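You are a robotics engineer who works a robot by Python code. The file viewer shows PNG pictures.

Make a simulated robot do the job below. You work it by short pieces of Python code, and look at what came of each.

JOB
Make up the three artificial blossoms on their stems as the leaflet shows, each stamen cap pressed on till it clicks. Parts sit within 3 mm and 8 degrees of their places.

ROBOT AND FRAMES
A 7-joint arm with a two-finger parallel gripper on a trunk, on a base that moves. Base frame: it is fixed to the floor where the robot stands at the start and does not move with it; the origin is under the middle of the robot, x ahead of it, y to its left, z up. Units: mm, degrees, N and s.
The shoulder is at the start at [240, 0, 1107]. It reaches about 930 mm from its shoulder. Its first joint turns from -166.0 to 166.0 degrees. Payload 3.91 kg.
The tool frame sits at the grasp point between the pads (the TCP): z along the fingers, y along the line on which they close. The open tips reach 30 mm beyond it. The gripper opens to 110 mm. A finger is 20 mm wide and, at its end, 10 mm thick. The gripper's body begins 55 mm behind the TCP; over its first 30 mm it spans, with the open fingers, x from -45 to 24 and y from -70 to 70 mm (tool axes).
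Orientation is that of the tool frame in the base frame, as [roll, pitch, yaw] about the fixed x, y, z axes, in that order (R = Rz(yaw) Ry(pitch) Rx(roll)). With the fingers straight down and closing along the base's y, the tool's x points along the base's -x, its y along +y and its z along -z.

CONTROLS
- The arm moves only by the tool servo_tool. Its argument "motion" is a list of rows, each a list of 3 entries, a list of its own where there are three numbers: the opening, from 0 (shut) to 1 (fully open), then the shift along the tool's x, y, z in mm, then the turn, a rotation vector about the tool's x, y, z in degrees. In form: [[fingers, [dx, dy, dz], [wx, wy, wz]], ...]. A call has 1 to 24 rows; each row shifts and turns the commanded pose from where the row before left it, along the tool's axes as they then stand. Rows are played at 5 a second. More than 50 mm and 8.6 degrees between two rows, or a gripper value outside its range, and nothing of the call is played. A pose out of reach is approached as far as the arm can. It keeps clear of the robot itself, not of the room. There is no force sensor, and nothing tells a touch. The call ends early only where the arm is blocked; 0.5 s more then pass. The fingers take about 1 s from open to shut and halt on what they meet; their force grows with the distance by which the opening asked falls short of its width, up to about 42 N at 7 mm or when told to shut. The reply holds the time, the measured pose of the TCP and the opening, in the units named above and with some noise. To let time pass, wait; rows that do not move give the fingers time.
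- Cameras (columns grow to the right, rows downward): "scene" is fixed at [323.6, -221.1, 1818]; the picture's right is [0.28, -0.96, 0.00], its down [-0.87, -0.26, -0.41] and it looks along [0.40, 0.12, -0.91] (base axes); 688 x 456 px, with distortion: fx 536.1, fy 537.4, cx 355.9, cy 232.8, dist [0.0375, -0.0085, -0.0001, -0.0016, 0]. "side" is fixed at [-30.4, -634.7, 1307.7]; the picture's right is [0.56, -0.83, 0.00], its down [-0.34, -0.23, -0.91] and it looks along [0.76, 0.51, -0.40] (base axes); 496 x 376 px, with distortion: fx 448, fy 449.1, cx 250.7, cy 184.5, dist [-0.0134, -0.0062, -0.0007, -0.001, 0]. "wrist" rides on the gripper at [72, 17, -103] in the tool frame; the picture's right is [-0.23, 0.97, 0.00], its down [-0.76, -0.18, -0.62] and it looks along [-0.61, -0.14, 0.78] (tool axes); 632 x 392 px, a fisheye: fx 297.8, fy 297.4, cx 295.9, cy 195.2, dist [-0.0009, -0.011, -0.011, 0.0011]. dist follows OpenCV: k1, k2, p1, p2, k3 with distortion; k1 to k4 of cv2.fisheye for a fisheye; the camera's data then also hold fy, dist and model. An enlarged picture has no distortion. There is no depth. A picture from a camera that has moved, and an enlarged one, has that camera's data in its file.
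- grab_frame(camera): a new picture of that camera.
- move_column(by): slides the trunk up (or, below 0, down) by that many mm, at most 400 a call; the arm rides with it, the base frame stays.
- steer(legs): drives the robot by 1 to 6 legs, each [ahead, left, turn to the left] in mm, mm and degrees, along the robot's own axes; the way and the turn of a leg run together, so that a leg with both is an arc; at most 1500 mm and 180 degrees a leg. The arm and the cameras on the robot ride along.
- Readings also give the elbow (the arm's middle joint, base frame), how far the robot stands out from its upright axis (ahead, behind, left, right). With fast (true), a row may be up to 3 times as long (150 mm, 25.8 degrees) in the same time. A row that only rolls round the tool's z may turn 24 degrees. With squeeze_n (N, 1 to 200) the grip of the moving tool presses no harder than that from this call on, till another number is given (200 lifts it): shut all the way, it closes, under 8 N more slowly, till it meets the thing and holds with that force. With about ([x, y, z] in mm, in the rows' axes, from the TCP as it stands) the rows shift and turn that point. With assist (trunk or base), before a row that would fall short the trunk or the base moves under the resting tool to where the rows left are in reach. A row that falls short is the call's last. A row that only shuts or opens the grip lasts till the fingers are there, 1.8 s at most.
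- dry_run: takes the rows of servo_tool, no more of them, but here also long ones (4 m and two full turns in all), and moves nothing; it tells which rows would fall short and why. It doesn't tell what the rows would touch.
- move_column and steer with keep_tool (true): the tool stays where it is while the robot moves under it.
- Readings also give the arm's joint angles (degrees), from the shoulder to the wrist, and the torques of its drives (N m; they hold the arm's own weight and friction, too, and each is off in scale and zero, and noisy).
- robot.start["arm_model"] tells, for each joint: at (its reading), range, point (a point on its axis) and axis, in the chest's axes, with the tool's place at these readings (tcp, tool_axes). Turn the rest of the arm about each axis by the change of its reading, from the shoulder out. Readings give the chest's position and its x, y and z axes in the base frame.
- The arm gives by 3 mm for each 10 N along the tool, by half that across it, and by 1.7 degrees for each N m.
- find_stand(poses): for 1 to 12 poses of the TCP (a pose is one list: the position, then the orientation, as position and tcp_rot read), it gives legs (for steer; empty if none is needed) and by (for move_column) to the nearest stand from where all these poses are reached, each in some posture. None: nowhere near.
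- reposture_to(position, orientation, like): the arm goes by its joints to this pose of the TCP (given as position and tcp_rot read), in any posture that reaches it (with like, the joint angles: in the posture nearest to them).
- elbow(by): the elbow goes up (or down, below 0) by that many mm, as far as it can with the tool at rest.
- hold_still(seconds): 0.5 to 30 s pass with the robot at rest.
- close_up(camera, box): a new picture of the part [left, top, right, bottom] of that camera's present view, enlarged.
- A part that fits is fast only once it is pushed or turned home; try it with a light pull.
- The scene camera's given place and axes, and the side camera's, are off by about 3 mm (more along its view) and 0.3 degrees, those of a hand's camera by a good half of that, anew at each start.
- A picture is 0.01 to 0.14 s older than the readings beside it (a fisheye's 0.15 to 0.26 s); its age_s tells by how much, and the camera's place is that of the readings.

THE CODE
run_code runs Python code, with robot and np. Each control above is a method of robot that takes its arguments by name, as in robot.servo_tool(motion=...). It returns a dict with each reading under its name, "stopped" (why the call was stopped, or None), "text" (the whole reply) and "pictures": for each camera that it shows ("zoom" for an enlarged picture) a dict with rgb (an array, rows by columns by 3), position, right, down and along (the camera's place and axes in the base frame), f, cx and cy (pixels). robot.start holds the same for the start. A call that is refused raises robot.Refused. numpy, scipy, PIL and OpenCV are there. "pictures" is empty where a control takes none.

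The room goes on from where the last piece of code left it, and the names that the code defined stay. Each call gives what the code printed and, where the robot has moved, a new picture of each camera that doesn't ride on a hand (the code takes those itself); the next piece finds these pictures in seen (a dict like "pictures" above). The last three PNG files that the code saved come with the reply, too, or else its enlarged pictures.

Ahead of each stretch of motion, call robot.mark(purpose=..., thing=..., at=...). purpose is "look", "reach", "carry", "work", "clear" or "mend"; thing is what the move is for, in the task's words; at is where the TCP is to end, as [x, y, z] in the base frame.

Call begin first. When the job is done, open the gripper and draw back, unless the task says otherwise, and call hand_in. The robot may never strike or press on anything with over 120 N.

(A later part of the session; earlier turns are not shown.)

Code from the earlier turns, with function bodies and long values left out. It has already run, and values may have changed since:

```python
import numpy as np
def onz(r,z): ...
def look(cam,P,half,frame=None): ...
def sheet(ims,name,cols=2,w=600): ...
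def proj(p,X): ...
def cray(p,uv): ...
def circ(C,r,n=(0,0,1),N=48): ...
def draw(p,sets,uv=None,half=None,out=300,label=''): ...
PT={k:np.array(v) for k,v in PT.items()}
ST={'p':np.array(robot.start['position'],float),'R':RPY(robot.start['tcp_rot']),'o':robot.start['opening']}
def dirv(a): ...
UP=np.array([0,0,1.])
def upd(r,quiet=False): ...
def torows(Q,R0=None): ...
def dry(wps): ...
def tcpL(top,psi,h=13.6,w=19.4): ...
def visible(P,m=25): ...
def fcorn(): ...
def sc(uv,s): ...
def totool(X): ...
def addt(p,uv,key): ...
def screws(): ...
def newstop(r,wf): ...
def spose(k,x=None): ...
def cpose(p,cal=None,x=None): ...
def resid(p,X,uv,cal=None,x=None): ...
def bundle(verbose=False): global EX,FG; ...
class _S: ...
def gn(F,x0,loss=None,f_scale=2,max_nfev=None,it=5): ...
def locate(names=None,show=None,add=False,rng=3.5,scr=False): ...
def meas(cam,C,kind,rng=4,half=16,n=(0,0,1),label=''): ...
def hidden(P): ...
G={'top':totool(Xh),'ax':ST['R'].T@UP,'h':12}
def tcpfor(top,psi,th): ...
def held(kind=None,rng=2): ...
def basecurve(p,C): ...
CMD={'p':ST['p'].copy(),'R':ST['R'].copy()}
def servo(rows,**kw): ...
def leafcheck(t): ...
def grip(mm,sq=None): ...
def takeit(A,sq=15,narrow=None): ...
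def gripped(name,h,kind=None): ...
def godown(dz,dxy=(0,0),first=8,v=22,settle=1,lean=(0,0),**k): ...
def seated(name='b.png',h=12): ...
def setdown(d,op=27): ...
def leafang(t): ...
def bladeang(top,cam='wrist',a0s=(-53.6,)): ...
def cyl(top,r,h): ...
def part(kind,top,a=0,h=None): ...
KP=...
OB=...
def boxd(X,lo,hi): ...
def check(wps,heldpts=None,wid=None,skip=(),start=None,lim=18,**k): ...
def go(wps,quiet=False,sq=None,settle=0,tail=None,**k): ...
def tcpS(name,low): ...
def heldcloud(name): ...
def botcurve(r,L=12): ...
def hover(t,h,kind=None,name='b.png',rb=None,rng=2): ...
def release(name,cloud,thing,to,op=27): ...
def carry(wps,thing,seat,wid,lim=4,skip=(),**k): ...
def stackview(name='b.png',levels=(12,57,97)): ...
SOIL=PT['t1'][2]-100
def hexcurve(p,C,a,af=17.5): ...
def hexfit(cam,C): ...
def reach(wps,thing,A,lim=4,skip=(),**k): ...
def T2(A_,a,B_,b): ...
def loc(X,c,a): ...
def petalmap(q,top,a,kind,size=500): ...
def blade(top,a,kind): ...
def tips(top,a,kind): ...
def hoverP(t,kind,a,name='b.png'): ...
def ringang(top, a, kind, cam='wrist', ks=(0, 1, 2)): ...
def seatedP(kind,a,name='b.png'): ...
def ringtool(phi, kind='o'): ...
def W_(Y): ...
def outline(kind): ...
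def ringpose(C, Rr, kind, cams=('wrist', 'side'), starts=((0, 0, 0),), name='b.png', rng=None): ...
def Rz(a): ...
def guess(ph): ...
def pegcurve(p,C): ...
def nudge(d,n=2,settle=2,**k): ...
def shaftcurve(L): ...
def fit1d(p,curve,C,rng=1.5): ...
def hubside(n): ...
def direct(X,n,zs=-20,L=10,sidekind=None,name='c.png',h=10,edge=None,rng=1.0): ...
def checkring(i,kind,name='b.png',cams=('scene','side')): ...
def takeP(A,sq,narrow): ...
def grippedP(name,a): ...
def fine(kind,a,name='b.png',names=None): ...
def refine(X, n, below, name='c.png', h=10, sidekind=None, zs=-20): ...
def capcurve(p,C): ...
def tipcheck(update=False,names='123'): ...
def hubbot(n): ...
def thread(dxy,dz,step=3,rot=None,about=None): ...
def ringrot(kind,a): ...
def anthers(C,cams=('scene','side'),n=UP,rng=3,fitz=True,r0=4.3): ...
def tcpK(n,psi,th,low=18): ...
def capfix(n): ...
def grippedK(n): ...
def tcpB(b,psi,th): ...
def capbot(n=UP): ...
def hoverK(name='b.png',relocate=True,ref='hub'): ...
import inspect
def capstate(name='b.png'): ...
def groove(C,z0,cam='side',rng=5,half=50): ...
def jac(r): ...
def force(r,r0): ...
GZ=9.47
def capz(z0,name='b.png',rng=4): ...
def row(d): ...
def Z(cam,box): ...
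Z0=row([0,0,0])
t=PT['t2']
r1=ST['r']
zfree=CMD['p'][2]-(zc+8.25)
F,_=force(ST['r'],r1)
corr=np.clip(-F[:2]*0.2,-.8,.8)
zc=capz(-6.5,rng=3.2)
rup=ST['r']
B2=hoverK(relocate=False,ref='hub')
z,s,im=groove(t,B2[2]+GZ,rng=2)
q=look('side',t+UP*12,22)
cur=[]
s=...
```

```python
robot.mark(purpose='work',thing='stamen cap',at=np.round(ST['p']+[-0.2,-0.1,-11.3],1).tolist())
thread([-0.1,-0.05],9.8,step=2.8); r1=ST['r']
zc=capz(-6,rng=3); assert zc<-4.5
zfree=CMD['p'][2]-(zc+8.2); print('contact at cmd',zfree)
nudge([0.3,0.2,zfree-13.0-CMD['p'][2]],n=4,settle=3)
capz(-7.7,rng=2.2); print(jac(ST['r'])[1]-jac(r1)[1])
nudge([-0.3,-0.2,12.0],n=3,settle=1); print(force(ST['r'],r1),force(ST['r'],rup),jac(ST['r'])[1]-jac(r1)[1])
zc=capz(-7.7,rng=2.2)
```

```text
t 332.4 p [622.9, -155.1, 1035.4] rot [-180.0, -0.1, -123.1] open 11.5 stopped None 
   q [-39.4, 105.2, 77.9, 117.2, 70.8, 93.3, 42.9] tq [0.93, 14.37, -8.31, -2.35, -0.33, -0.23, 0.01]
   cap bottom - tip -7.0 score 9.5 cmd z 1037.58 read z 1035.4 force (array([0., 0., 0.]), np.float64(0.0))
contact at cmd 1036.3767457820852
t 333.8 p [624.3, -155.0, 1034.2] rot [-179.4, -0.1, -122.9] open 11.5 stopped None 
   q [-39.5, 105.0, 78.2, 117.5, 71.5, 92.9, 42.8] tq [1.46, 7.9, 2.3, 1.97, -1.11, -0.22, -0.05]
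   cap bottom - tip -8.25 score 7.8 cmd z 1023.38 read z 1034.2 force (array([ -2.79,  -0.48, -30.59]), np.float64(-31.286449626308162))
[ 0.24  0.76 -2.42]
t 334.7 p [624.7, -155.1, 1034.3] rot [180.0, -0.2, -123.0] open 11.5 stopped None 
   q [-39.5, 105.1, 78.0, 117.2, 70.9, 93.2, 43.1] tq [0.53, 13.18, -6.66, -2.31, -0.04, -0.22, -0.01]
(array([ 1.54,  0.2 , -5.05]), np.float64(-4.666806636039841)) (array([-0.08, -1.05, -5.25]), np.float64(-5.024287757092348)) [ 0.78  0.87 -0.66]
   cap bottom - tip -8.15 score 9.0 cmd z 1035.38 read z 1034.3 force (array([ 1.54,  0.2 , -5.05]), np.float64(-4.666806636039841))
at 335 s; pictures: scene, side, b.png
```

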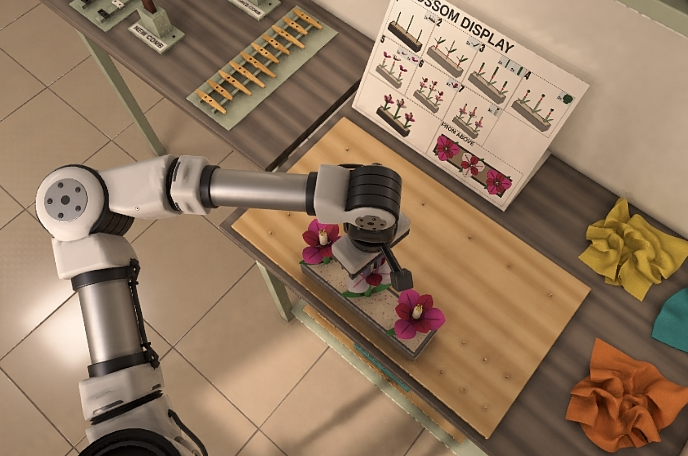

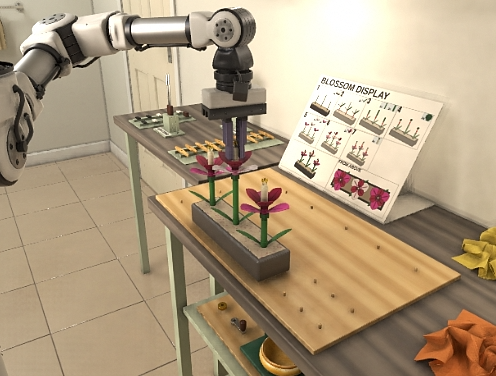

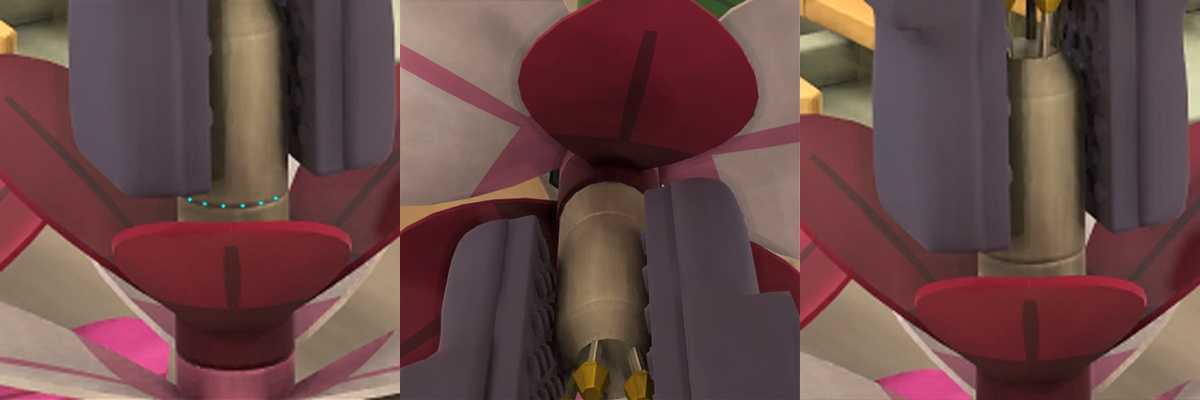

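```python
upd(servo([row([0,0,1.8]),row([0,0,1.6]),Z0,Z0]))
print(force(ST['r'],rup),jac(ST['r'])[1]-jac(r1)[1])
zc=capz(-6.5,rng=3.2)
```

```text
t 335.6 p [624.1, -154.4, 1037.4] rot [-179.8, -0.3, -123.0] open 11.5 stopped None 
   q [-39.7, 105.2, 77.6, 117.2, 70.6, 93.3, 43.2] tq [-0.45, 14.87, -7.9, -2.97, -0.16, 0.57, -0.02]
(array([-0.74,  2.32,  0.53]), np.float64(-0.21702614882307353)) [0.52 1.09 2.44]
   cap bottom - tip -4.9 score 8.2 cmd z 1038.78 read z 1037.4 force (array([0.87, 3.57, 0.74]), np.float64(0.14370123095820256))
at 336 s; pictures: scene, side, b.png
```

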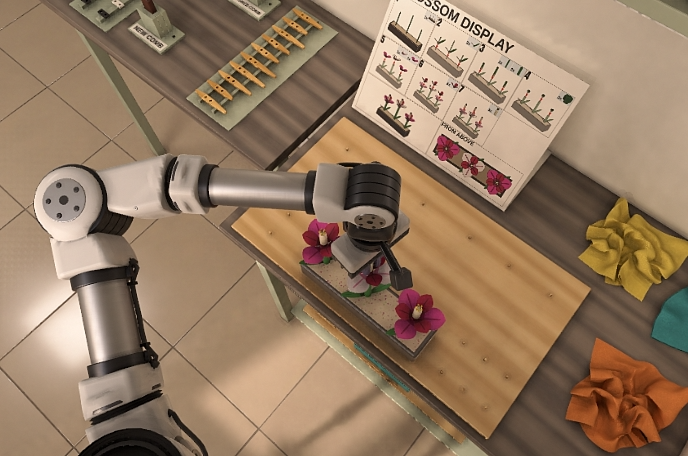

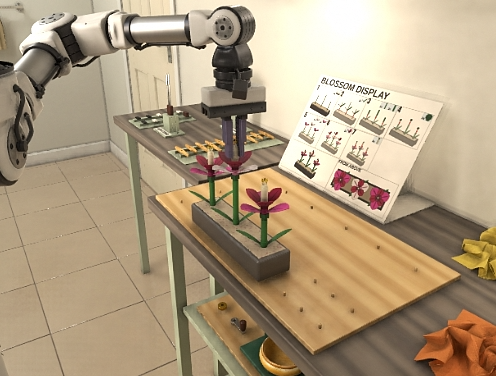

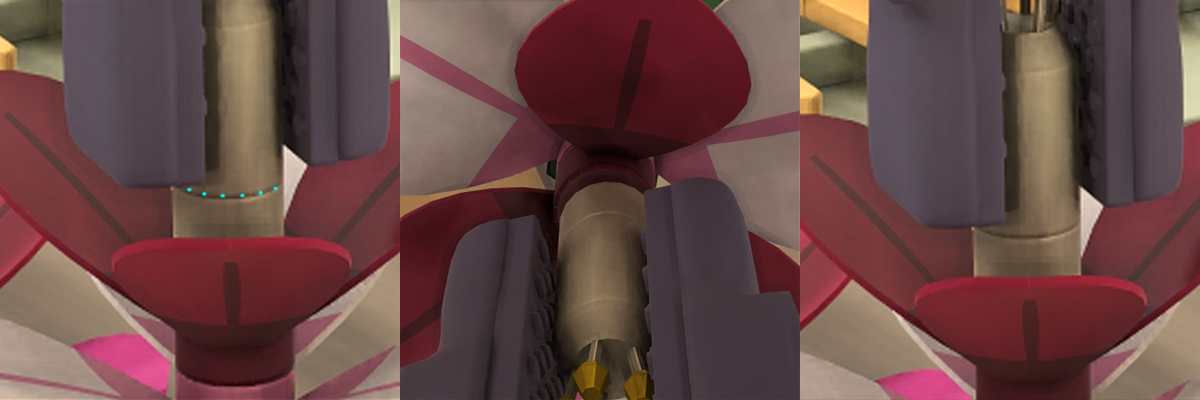

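```python
robot.mark(purpose='work',thing='stamen cap',at=np.round(ST['p']+[0,0,7.6],1).tolist())
nudge([0,0,7.6],n=2,settle=2,squeeze_n=200); rup=ST['r']
locate([]); B2=hoverK(relocate=False,ref='hub')
z,s,im=groove(t,B2[2]+GZ,rng=2); print(z-GZ-t[2],s,CMD['p'],CMD['p'][2]-(z-GZ-t[2]),force(rup,r1),G['bot'])
```

```text
t 336.5 p [623.0, -155.1, 1046.6] rot [-180.0, -0.2, -122.9] open 11.5 stopped None 
   q [-39.6, 105.9, 76.7, 116.6, 69.7, 94.1, 43.4] tq [-0.25, 13.98, -7.91, -2.61, -0.02, -0.08, 0.0]
   located [ 623.34 -155.32 1046.88] x [0. 0. 0. 0. 0. 0.] rot [-0.14  0.12  0.27] {}
   ref shift [0.27 0.68 0.  ] bottom model [-0.01  1.19  3.6 ] seen [-0.05  1.08  3.95] [0.07, 0.07] anthers off axis [ 0.15 -0.04] heading 31.0 aim err [-0.5  -0.24  1.88]
4.149654733426701 8.233733758572342 [ 621.86 -156.25 1046.38] 1042.2270910486586 (array([ 1.2 ,  1.98, -0.91]), np.float64(-1.054278981514731)) [-0.5  -0.04 43.27]
at 337 s; pictures: scene, side, b.png
```

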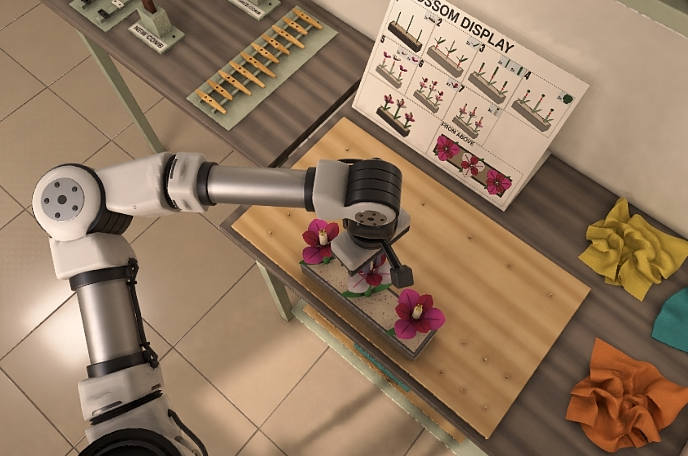

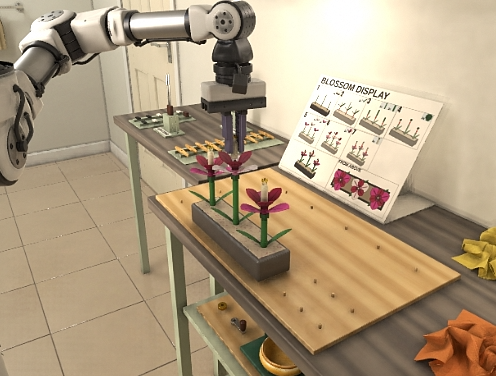

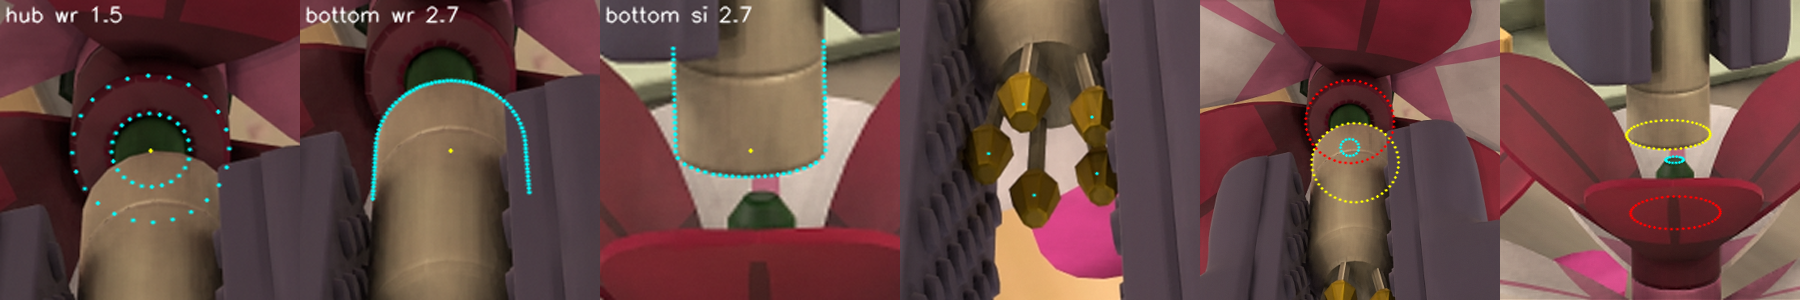

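```python
robot.mark(purpose='work',thing='stamen cap',at=np.round(ST['p']+[0,-1,-12.1],1).tolist())
thread([0.0,-0.5],10.3,step=3); r1=ST['r']
zc=capz(-6,rng=3); assert zc<-4.5
zfree=CMD['p'][2]-(zc+8.2); print('contact at cmd',zfree)
nudge([0.4,0.2,zfree-14.3-CMD['p'][2]],n=4,settle=3)
capz(-7.7,rng=2.2); print(jac(ST['r'])[1]-jac(r1)[1])
nudge([-0.4,-0.2,12.8],n=3,settle=1)
def fz(): return np.mean([force(ST['r'],b)[1] for b in (r1,rup)])
print(fz(),jac(ST['r'])[1]-jac(r1)[1]); zc=capz(-7.7,rng=2.2)
for k in range(5):
    if fz()>2.3 or zc>-7.7: break
    upd(servo([row([0,0,float(np.clip((3.0-fz())/2.6*0.6,0.7,1.4))]),Z0]),quiet=True)
    zc=capz(-7,rng=3); print('  ',round(fz(),1),ST['r']['joint angles'],ST['r']['joint torques'])
```

```text
t 337.6 p [624.3, -155.8, 1035.2] rot [-180.0, -0.3, -122.9] open 11.5 stopped None 
   q [-39.4, 105.1, 77.9, 117.2, 70.8, 93.2, 43.1] tq [0.11, 14.69, -7.65, -2.54, -0.16, -0.04, -0.06]
   cap bottom - tip -6.75 score 9.0 cmd z 1036.08 read z 1035.2 force (array([0., 0., 0.]), np.float64(0.0))
contact at cmd 1034.626745782087
t 339.3 p [623.7, -155.3, 1034.3] rot [-179.5, -0.2, -123.0] open 11.5 stopped None 
   q [-39.5, 104.9, 78.2, 117.3, 71.5, 92.8, 43.1] tq [0.74, 7.25, 4.39, 1.35, 0.23, -0.11, -0.07]
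   cap bottom - tip -8.2 score 8.0 cmd z 1020.33 read z 1034.3 force (array([  0.87,  -1.89, -35.55]), np.float64(-34.86035753564289))
[ 0.49  0.88 -1.93]
t 340.2 p [623.9, -155.6, 1034.3] rot [-179.8, -0.1, -123.1] open 11.5 stopped None 
   q [-39.4, 105.2, 78.0, 117.4, 71.1, 93.1, 42.9] tq [0.24, 12.78, -5.85, -1.77, -0.02, -0.25, -0.06]
-6.136859516357944 [ 0.16 -2.23 -1.07]
   cap bottom - tip -8.15 score 8.7 cmd z 1033.13 read z 1034.3 force (array([ 0.29, -1.  , -6.57]), np.float64(-6.253032620832958))
   cap bottom - tip -8.15 score 8.5 cmd z 1034.53 read z 1034.3 force (array([ 0.24, -1.1 , -3.96]), np.float64(-3.6297229483631224))
   -3.5 [-39.4, 105.2, 78.1, 117.4, 71.1, 93.1, 42.9] [0.39, 13.34, -6.74, -2.1, -0.02, -0.13, -0.04]
   cap bottom - tip -8.15 score 8.5 cmd z 1035.93 read z 1034.3 force (array([-0.18, -0.37, -1.23]), np.float64(-1.1941453674598734))
   -1.1 [-39.4, 105.2, 78.1, 117.4, 71.1, 93.1, 42.9] [0.24, 14.26, -7.4, -2.22, -0.02, -0.07, -0.04]
   cap bottom - tip -8.15 score 8.5 cmd z 1036.87 read z 1034.3 force (array([ 0.99, -0.77,  3.63]), np.float64(4.0898462560114694))
   4.2 [-39.4, 105.3, 78.0, 117.4, 71.0, 93.2, 42.9] [0.31, 15.17, -9.15, -3.37, -0.01, 0.01, -0.01]
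at 342 s; pictures: scene, side, b.png
```

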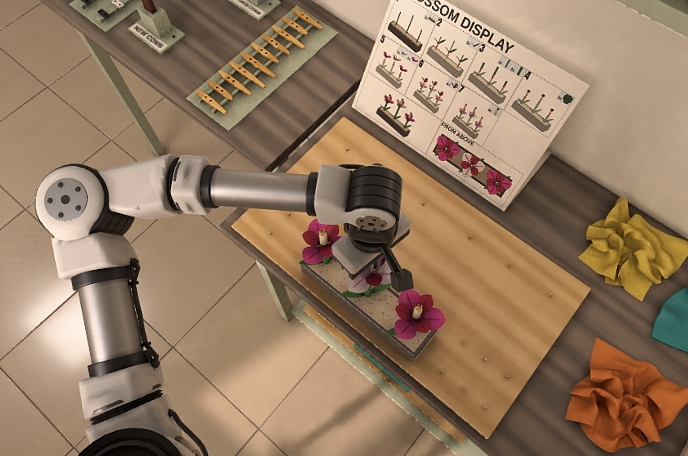

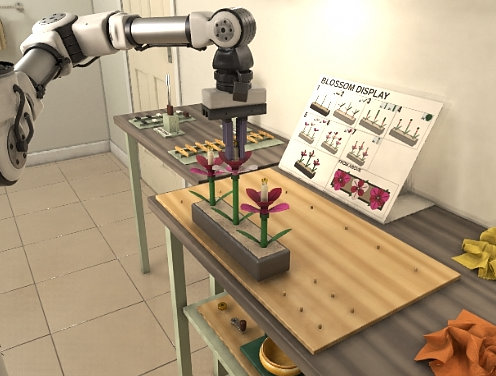

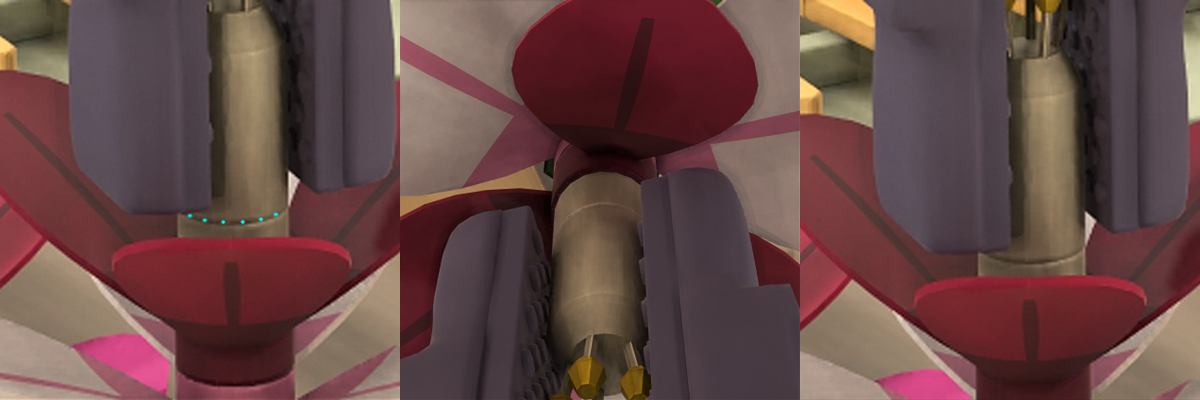

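```python
qa=look('side',t+UP*8,24); ra=ST['r']
release('k2',cyl(t+UP*(45-8.15),6.5,45),'stamen cap',ST['p']+UP*60,op=17.5)
print(fz(),force(ST['r'],ra), jac(ST['r'])[1]-jac(ra)[1])
locate([])
zc=capz(-7.5,rng=2.4)
qb=look('side',t+UP*8,24)
sheet([draw(qa,[],out=600),draw(qb,[],out=600)],'a.png',2,600)
```

```text
t 342.6 p [624.4, -155.0, 1035.1] rot [-179.9, -0.1, -123.1] open 17.6 stopped None 
   q [-39.4, 105.3, 77.9, 117.3, 70.9, 93.2, 43.0] tq [0.15, 14.64, -8.09, -2.73, -0.07, 0.0, -0.02]
1.0650648050328888 (array([-0.71,  0.51, -2.82]), np.float64(-3.137982102693371)) [ 0.03 -0.17  0.91]
   located [ 623.72 -155.06 1036.01] x [0. 0. 0. 0. 0. 0.] rot [-0.07 -0.09  0.17] {}
   cap bottom - tip -8.15 score 9.7 cmd z 1036.87 read z 1035.1 force (array([ 0.28, -0.25,  0.81]), np.float64(0.9486837170155134))
at 343 s; pictures: scene, side, b.png, a.png
```

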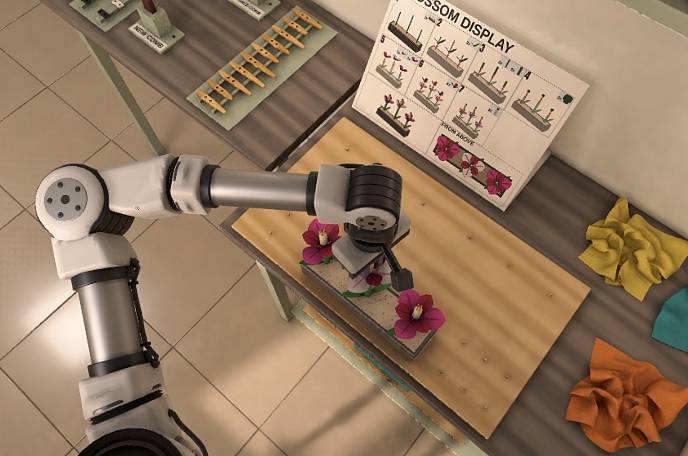

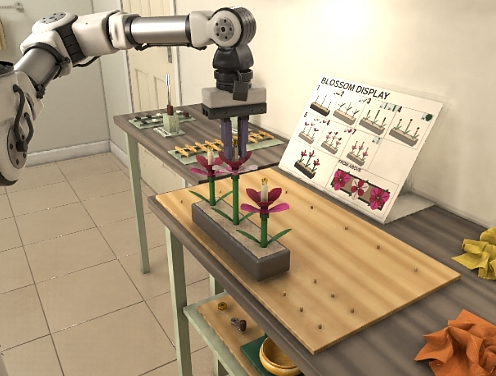

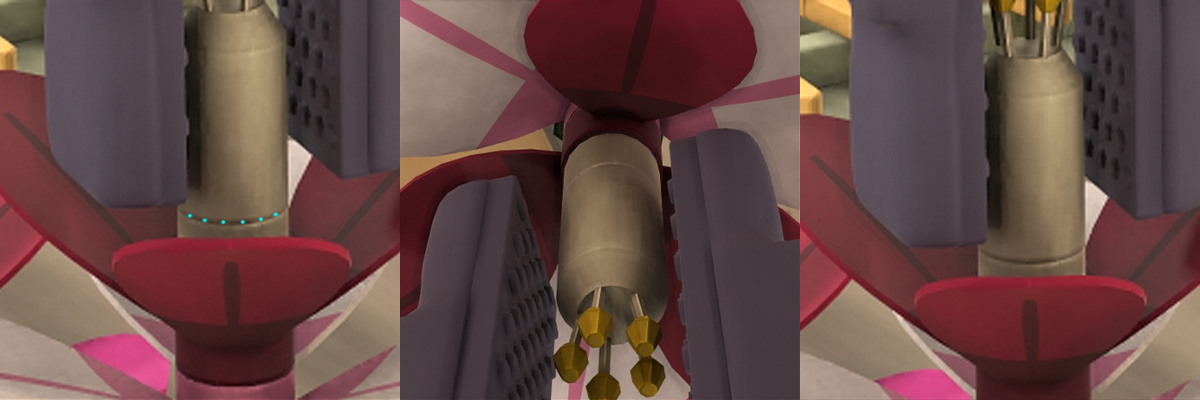

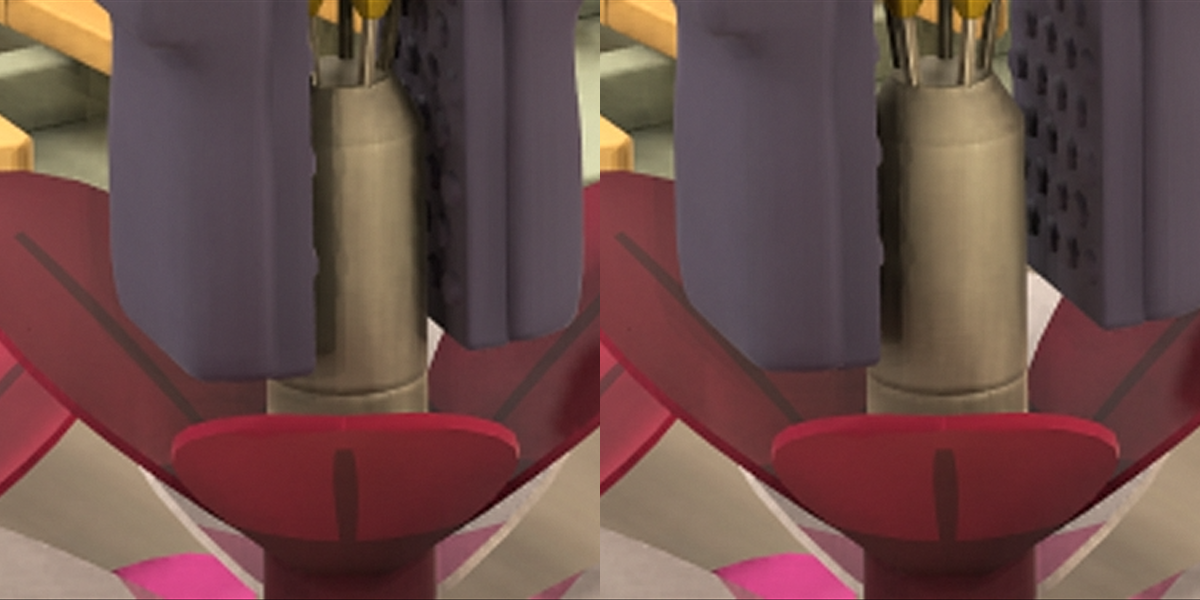

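```python
p0=ST['p'].copy(); E=np.array([565,30,1140.])
wps=[(p0+UP*15,ST['psi'],0,20,0),(p0+UP*75,ST['psi'],0,36,25),(E,ST['psi'],0,50,0)]
res=check(wps,lim=25); dry(wps)
assert min(v[0] for k,v in res.items())>2
robot.mark(purpose='clear',thing='stamen cap',at=E.tolist())
go(wps,sq=200)
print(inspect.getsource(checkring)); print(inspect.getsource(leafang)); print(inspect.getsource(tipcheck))
```

```text
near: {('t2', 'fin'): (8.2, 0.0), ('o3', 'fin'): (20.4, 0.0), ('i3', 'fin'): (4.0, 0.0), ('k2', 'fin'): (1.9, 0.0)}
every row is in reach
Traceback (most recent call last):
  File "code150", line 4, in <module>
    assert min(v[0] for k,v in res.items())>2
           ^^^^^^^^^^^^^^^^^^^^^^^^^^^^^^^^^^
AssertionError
at 343 s; pictures: scene, side
```

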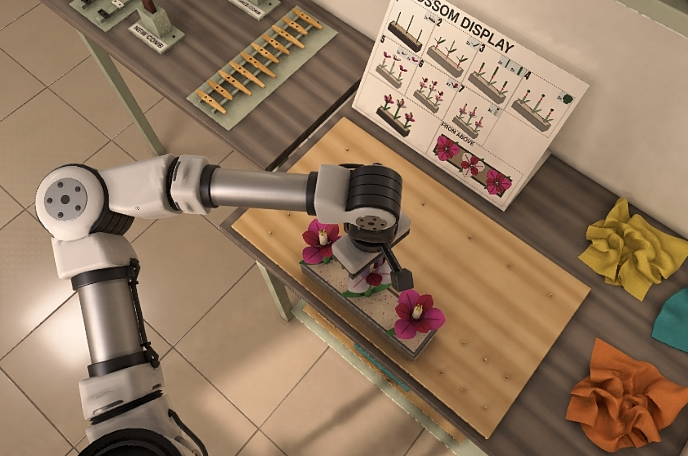

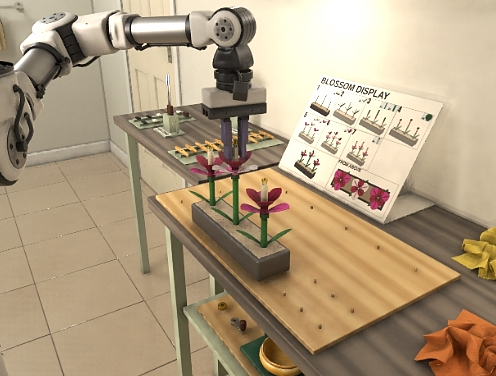

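```python
wps=[(p0+UP*8,ST['psi'],0,24,0),(p0+UP*75,ST['psi'],0,40,25),(E,ST['psi'],0,50,0)]
res=check(wps,lim=25,acc=9)
assert min(v[0] for k,v in res.items() if k[0]!='k2')>3.5
robot.mark(purpose='clear',thing='stamen cap',at=E.tolist())
go(wps,sq=200,acc=9)
```

```text
near: {('t2', 'fin'): (8.2, 0.0), ('o3', 'fin'): (20.4, 0.0), ('i3', 'fin'): (4.0, 0.0), ('k2', 'fin'): (1.9, 0.0)}
t 345.3 p [564.2, 29.5, 1138.2] rot [179.9, -0.2, -123.1] open 49.2 stopped None 
   q [-72.9, 107.9, 58.2, 123.5, 56.4, 104.4, 63.0] tq [0.48, 12.86, -6.91, -4.33, -0.11, 0.09, 0.0]
   rows 11 aim [ 565.   30. 1140.] read err [-0.8 -0.5 -1.8]
at 345 s; pictures: scene, side
```

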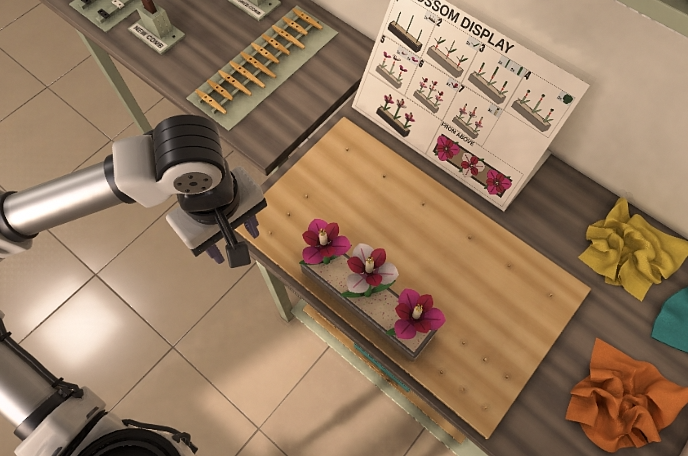

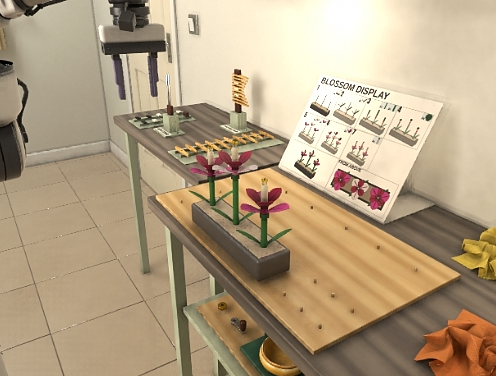

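```python
for i in '123':
    tt=PT['t'+i]
    for k in 'oi': checkring(i,k,name='tmp.png')
    z,s,im=groove(tt,tt[2]-7.7+GZ,rng=2.3)
    c_,a,im,v=anthers(tt+UP*(42.45-8.15),('scene','side'),rng=1)
    print('   cap',i,'bottom',round(z-GZ-tt[2],2),'anthers off',c_-tt-UP*(42.45-8.15),'heading',round(a,1))
    try: print('   leaves',leafang(tt))
    except Exception as e: print(e)
from PIL import Image
def sv(cam,box,name,w):
    p=Z(cam,box); im=Image.fromarray(p['rgb']); im.resize((w,int(w*im.size[1]/im.size[0])),Image.LANCZOS).save(name)
sv('side',[170,130,320,290],'a.png',900)
sv('scene',[285,205,460,370],'b.png',900)
sv('scene',[350,0,600,215],'c.png',1200)
```

```text
o1 off [-0.33  0.41  0.22] rot [-0.98  0.28  0.15] score 3.5
   i1 off [-1.03 -0.06  0.08] rot [ 0.19 -0.07 -0.1 ] score 3.1
   cap 1 bottom -6.95 anthers off [-0.45 -0.01  1.39] heading 31.5
   leaves [3.8, -14.3]
   o2 off [-0.19  0.1   0.24] rot [-1.06  0.21 -0.98] score 3.3
   i2 off [ 0.3   0.27 -0.67] rot [-1.32 -0.53 -0.91] score 3.5
   cap 2 bottom -8.15 anthers off [-0.26 -0.1   0.26] heading 31.1
   leaves [-4.8, -6.8]
   o3 off [-0.22  0.05  0.28] rot [-1.07  0.53 -0.33] score 3.7
   i3 off [-0.2  -0.44 -0.15] rot [-0.26  0.9   0.39] score 3.5
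   cap 3 bottom -8.15 anthers off [-0.27 -0.06  0.12] heading 30.1
   leaves [-1.4, nan]
at 345 s; pictures: a.png, b.png, c.png
```

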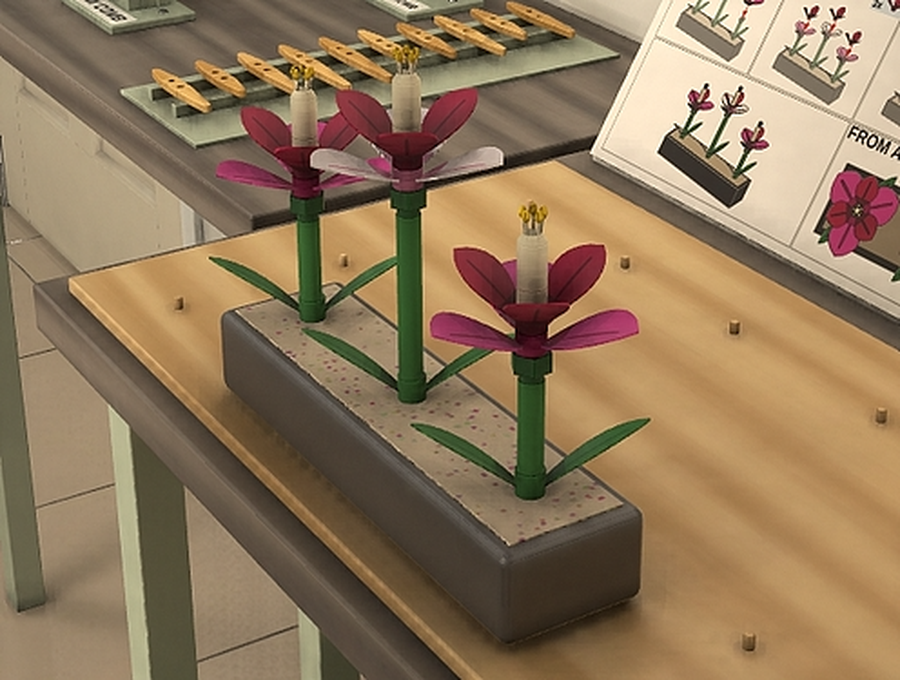

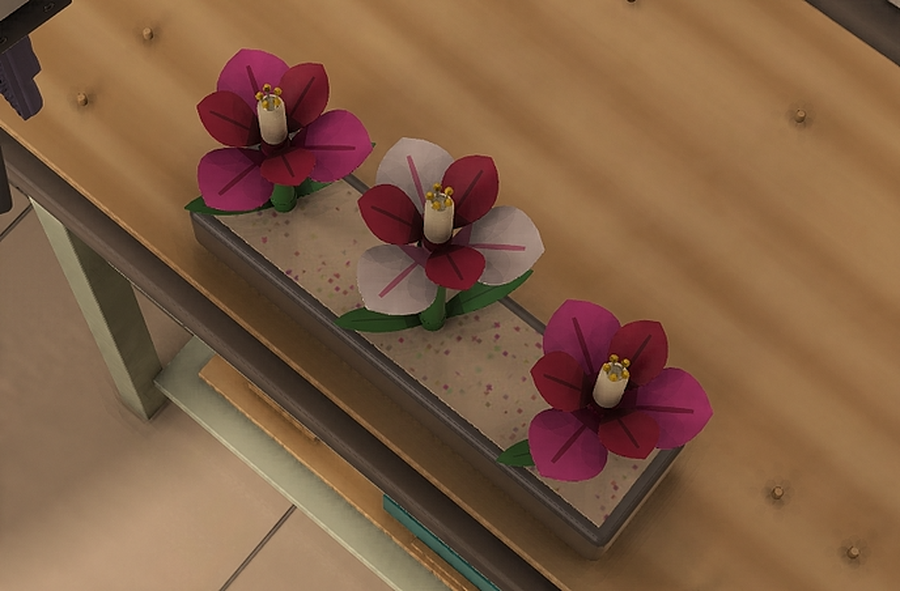

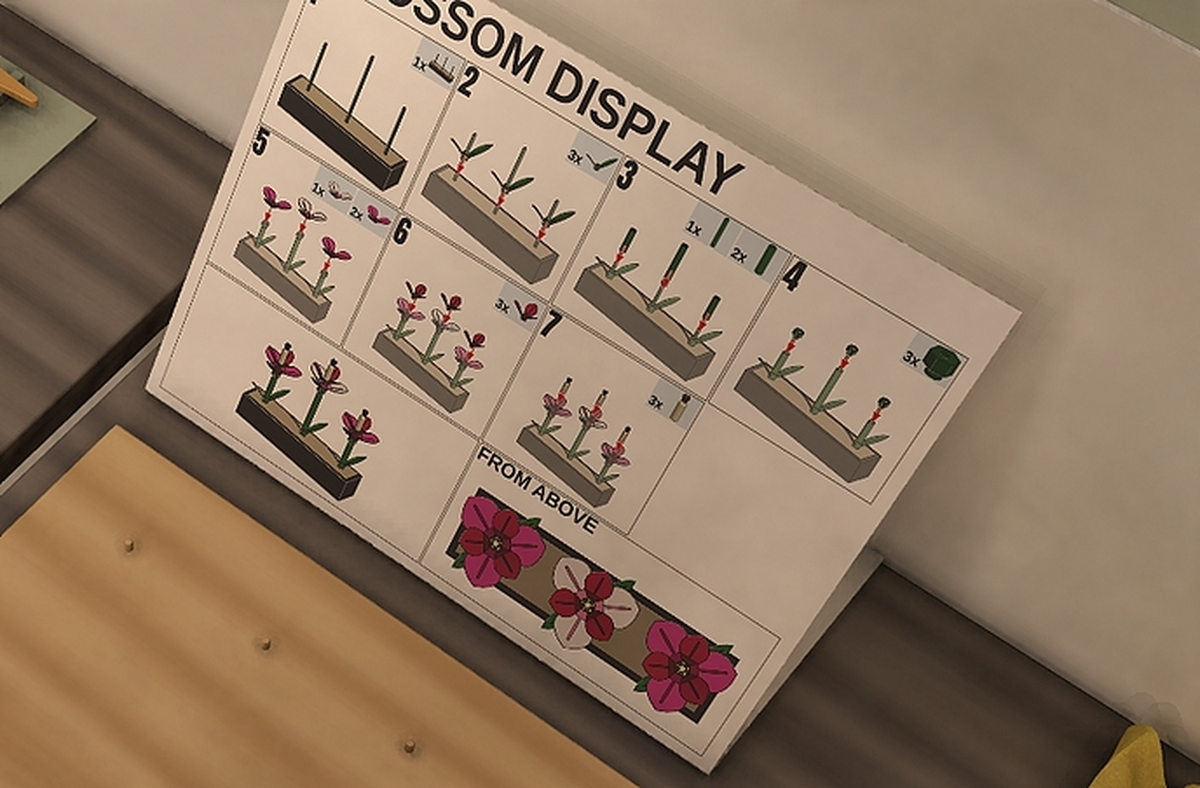

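```python
ims=[]
for i in '123':
    tt=PT['t'+i]; q=look('side',tt+UP*10,30)
    ims.append(draw(q,[proj(q,circ(tt+UP*1.32,6.5))[::3]],out=500))
sheet(ims,'a.png',3,500)
ims=[]
for i in '123':
    tt=PT['t'+i]; top=np.r_[tt[:2],SOIL+12]
    for a0 in (126.4,-53.6):
        for cam in ('scene','side'):
            C=top+dirv(a0)*52.3+UP*24.3
            q=look(cam,C,16)
            ims.append(draw(q,[proj(q,np.array([top+dirv(a0+d)*52.3+UP*24.3 for d in (-8,-6,-4,-2)])),proj(q,np.array([C,C])),proj(q,np.array([top+dirv(a0+d)*52.3+UP*24.3 for d in (2,4,6,8)]))],out=400))
sheet(ims,'b.png',4,400)
```

```text
at 345 s; pictures: a.png, b.png
```

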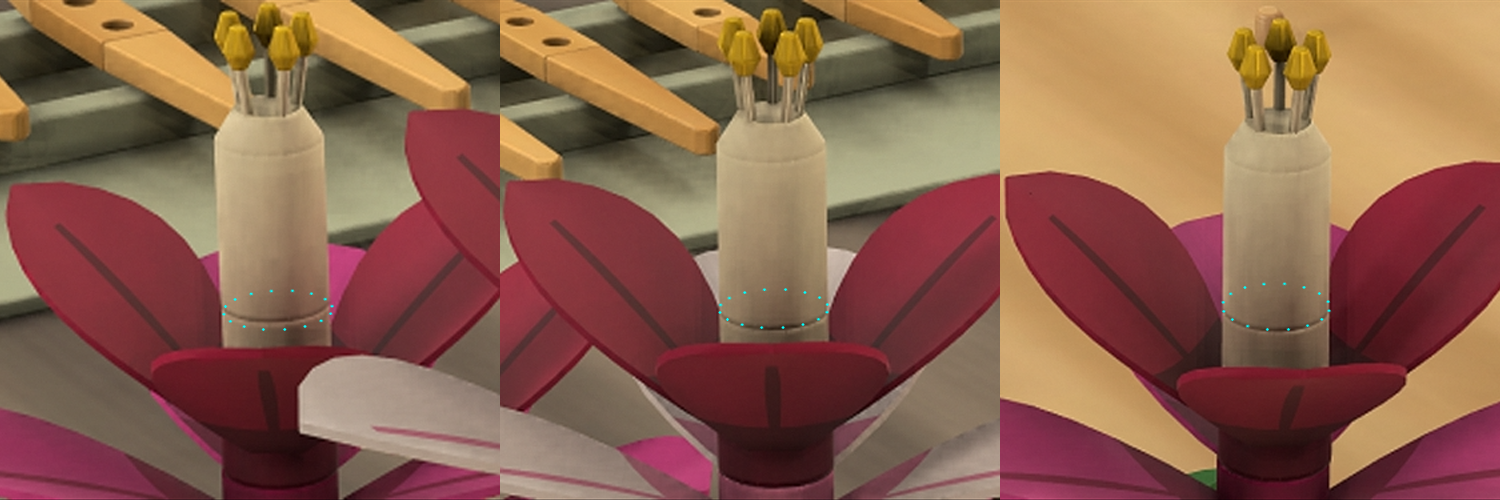

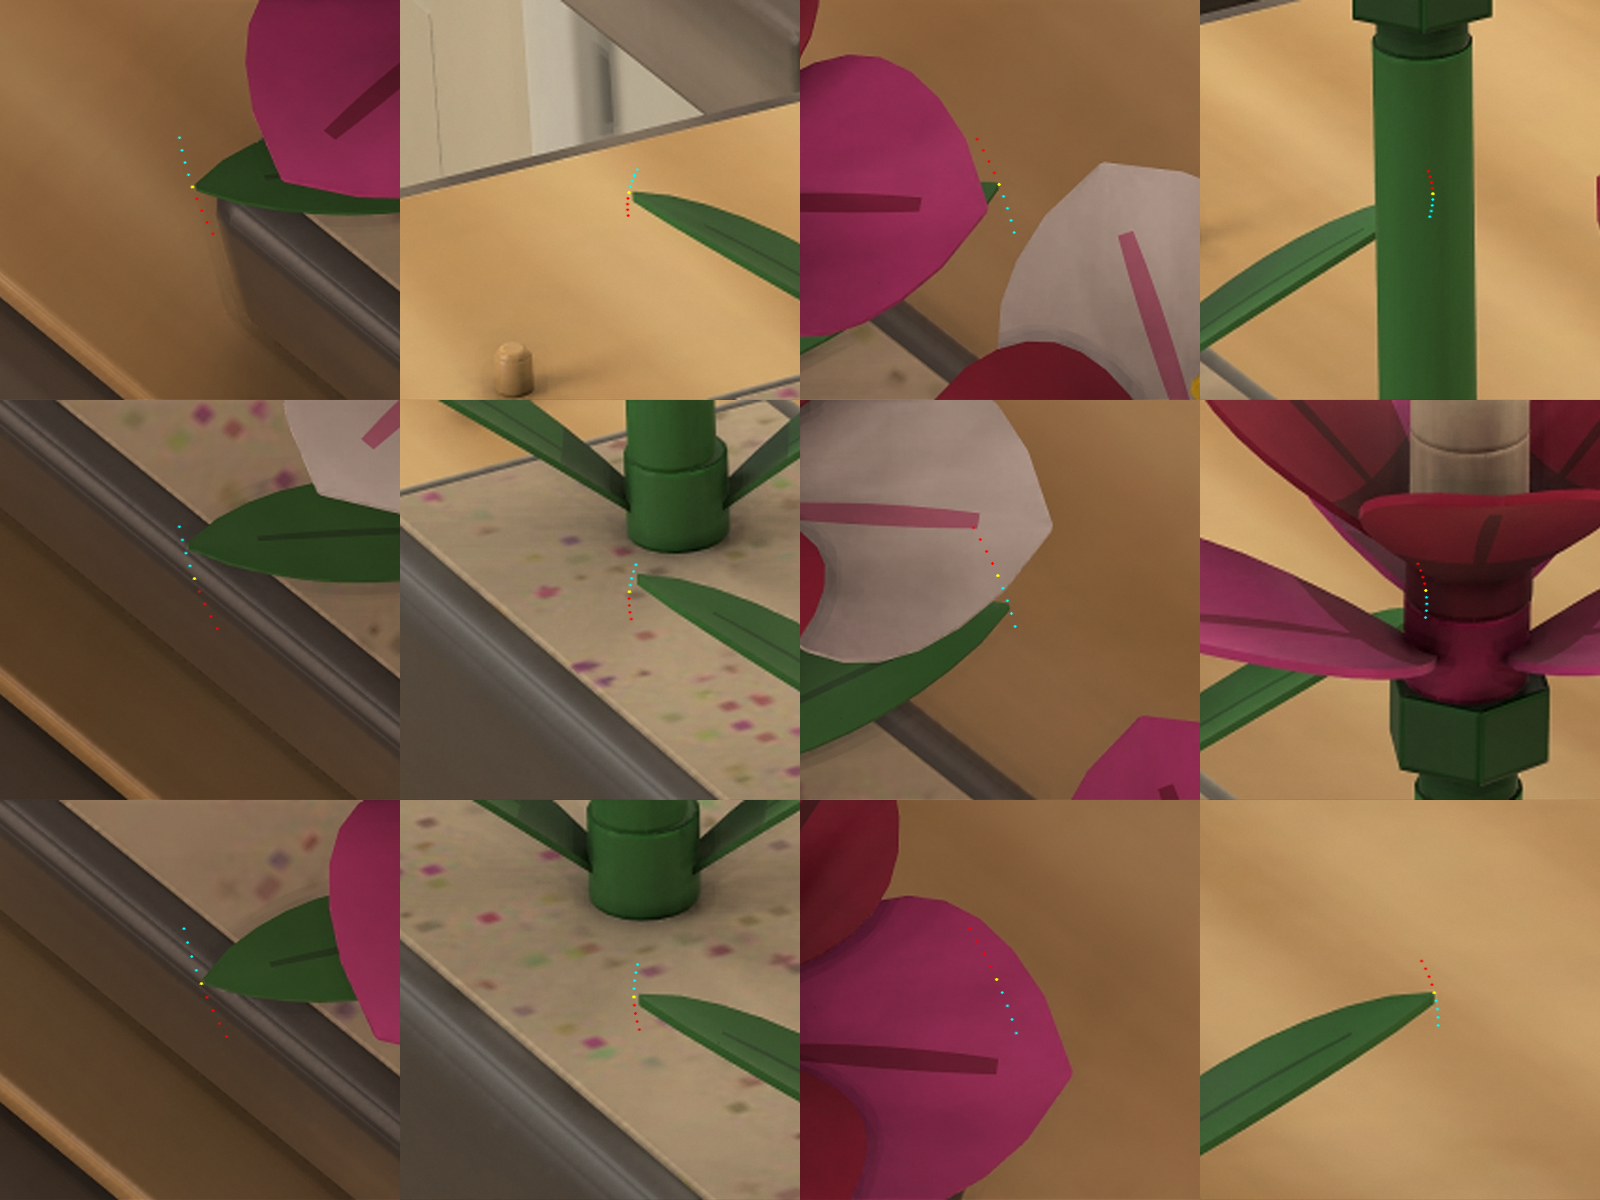

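```python
t=PT['t1']; psi,th=float(ST['psi']),0
KP['k1']=t-UP*6.95; OB['k1']=cyl(t+UP*(45-6.95),6.5,45)
A=KP['k1']+UP*48
wps=[(A+UP*85,psi,0,27,45),(A+UP*14,psi,0,26,0)]
res=check(wps,lim=30); check([(A,psi,0,20,0)],start=(A+UP*14,psi,0,26),lim=30); dry(wps)
assert min(v[0] for v in res.values())>4
robot.mark(purpose='mend',thing='stamen cap',at=np.round(A,1).tolist())
go(wps,settle=2,vend=6)
locate([]); c_,a=capfix('k1'); print(ST['p']-ST['aim'],ST['p']-CMD['p'])
p,uv,im=meas('wrist',KP['k1'],capbot(),rng=2.5,label='bottom'); print(onz(cray(p,uv),KP['k1'][2])-KP['k1'])
q=look('side',t+UP*30,30); cur=[]
for s in (-1,1):
    for yy in (13,23): cur.append(proj(q,np.array([ST['p']+ST['R']@[x,s*yy,30] for x in np.linspace(-10,10,15)])))
sheet([im,draw(q,cur,out=700)],'b.png',2,700)
```

```text
near: {('t1', 'fin'): (26.9, 1.0), ('i1', 'fin'): (17.8, 1.0), ('k1', 'fin'): (6.5, 0.94)}
   near: {('t1', 'fin'): (13.0, 1.0), ('o1', 'fin'): (24.4, 1.0), ('i1', 'fin'): (6.7, 1.0), ('k1', 'fin'): (3.5, 1.0)}
every row is in reach
t 347.9 p [665.7, -62.2, 1016.4] rot [-179.9, -0.3, -123.1] open 26.5 stopped None 
   q [-51.7, 104.4, 81.2, 115.4, 73.1, 91.4, 58.1] tq [0.51, 15.39, -8.47, -2.88, -0.2, 0.1, 0.01]
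   rows 12 aim [ 665.2   -62.02 1014.67] read err [ 0.5  -0.18  1.73]
   located [ 665.53  -62.56 1016.36] x [0. 0. 0. 0. 0. 0.] rot [-0.29  0.03  0.15] {}
   wrist sees [ 0.63 -0.46  0.  ] 32.507826701861255 0.118 fixed [-0.28  0.08  0.02] 31.910265235202587 0.247
[ 0.33 -0.54  1.69] [ 1.39  0.65 -0.96]
[ 0.67 -0.54  0.  ]
at 348 s; pictures: scene, side, a.png, b.png
```

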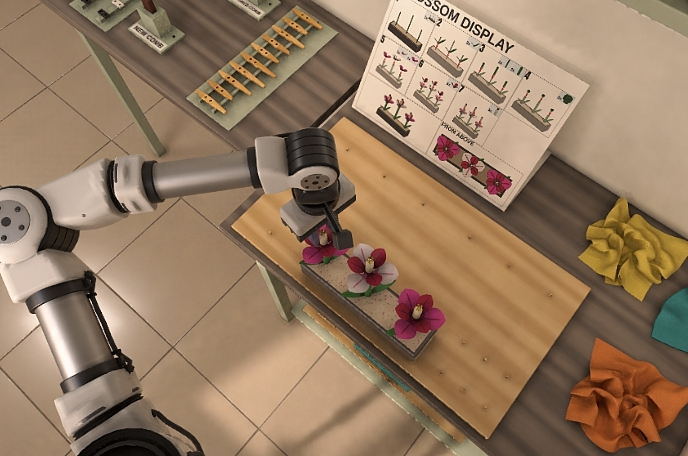

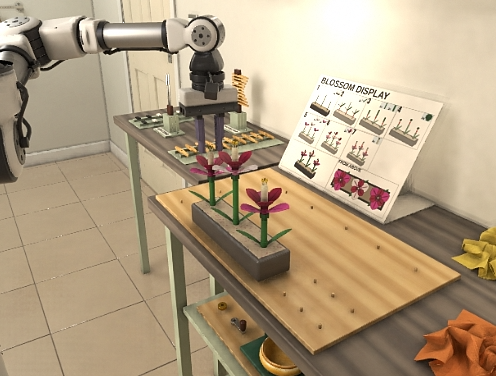

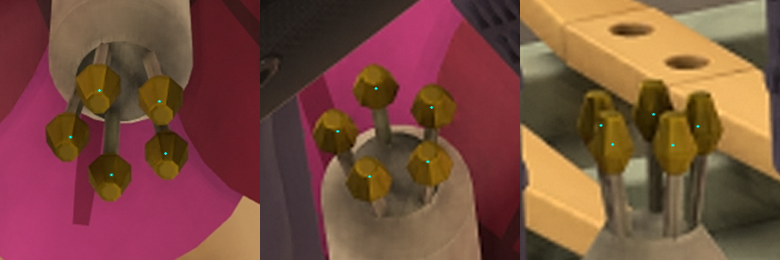

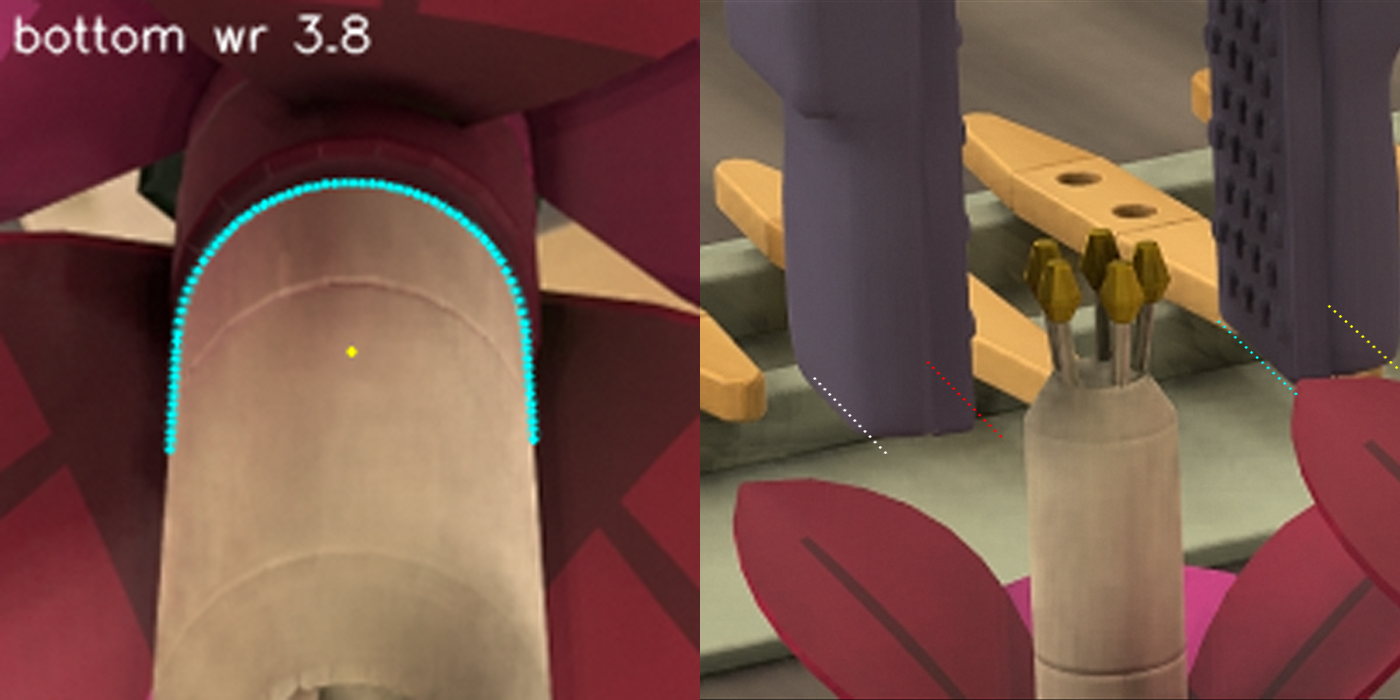

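```python
A2=A+np.r_[(c_-KP['k1'])[:2],-1.0]
takeit(A2,sq=12,narrow=20)
locate([]); zc=capz(-7,rng=3)
p,uv,im=meas('wrist',t+UP*zc,capbot(),rng=2.5,label='bottom'); b=onz(cray(p,uv),t[2]+zc)
G.update(bot=totool(b),ax=ST['R'].T@UP); print(G['bot']); OB.pop('k1')
robot.mark(purpose='mend',thing='stamen cap',at=np.round(ST['p']+[0,0,2.6-zc],1).tolist())
nudge([0,0,2.6-zc],n=3,settle=2,squeeze_n=200); rup=ST['r']
locate([]); B2=hoverK(relocate=False,ref='hub')
z,s,im=groove(t,B2[2]+GZ,rng=2); print(z-GZ-t[2],s,CMD['p'],G['bot'])
```

```text
t 349.6 p [663.6, -60.6, 1000.5] rot [-179.9, -0.2, -123.2] open 12.1 stopped None 
   q [-51.8, 103.3, 82.9, 116.3, 74.8, 90.1, 57.8] tq [0.34, 14.94, -8.32, -2.4, -0.17, 0.07, -0.01]
   located [ 664.41  -60.79 1000.04] x [0. 0. 0. 0. 0. 0.] rot [-0.22  0.02  0.06] {}
   cap bottom - tip -6.85 score 8.6 cmd z 1000.64 read z 1000.5 force (array([-0.66, -0.34,  1.72]), np.float64(1.5250197247762864))
[ 0.44 -0.24 47.28]
t 350.7 p [665.9, -61.8, 1009.2] rot [-179.9, -0.2, -123.2] open 11.3 stopped None 
   q [-51.6, 103.9, 82.0, 115.5, 73.9, 90.8, 58.2] tq [0.54, 15.14, -8.21, -2.27, -0.07, 0.01, -0.02]
   located [ 665.74  -61.56 1009.72] x [0. 0. 0. 0. 0. 0.] rot [-0.27  0.03  0.1 ] {}
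   ref shift [ 1.64 -0.05  0.  ] bottom model [ 2.12 -0.31  2.83] seen [1.98 0.06 2.5 ] [0.2, 0.2] anthers off axis [ 0.01 -0.  ] heading 32.9 aim err [ 2.97 -0.82  0.23]
2.950565107691318 11.462523027716045 [ 664.44  -63.05 1010.09] [ 0.21  0.08 47.6 ]
at 351 s; pictures: scene, side, b.png
```

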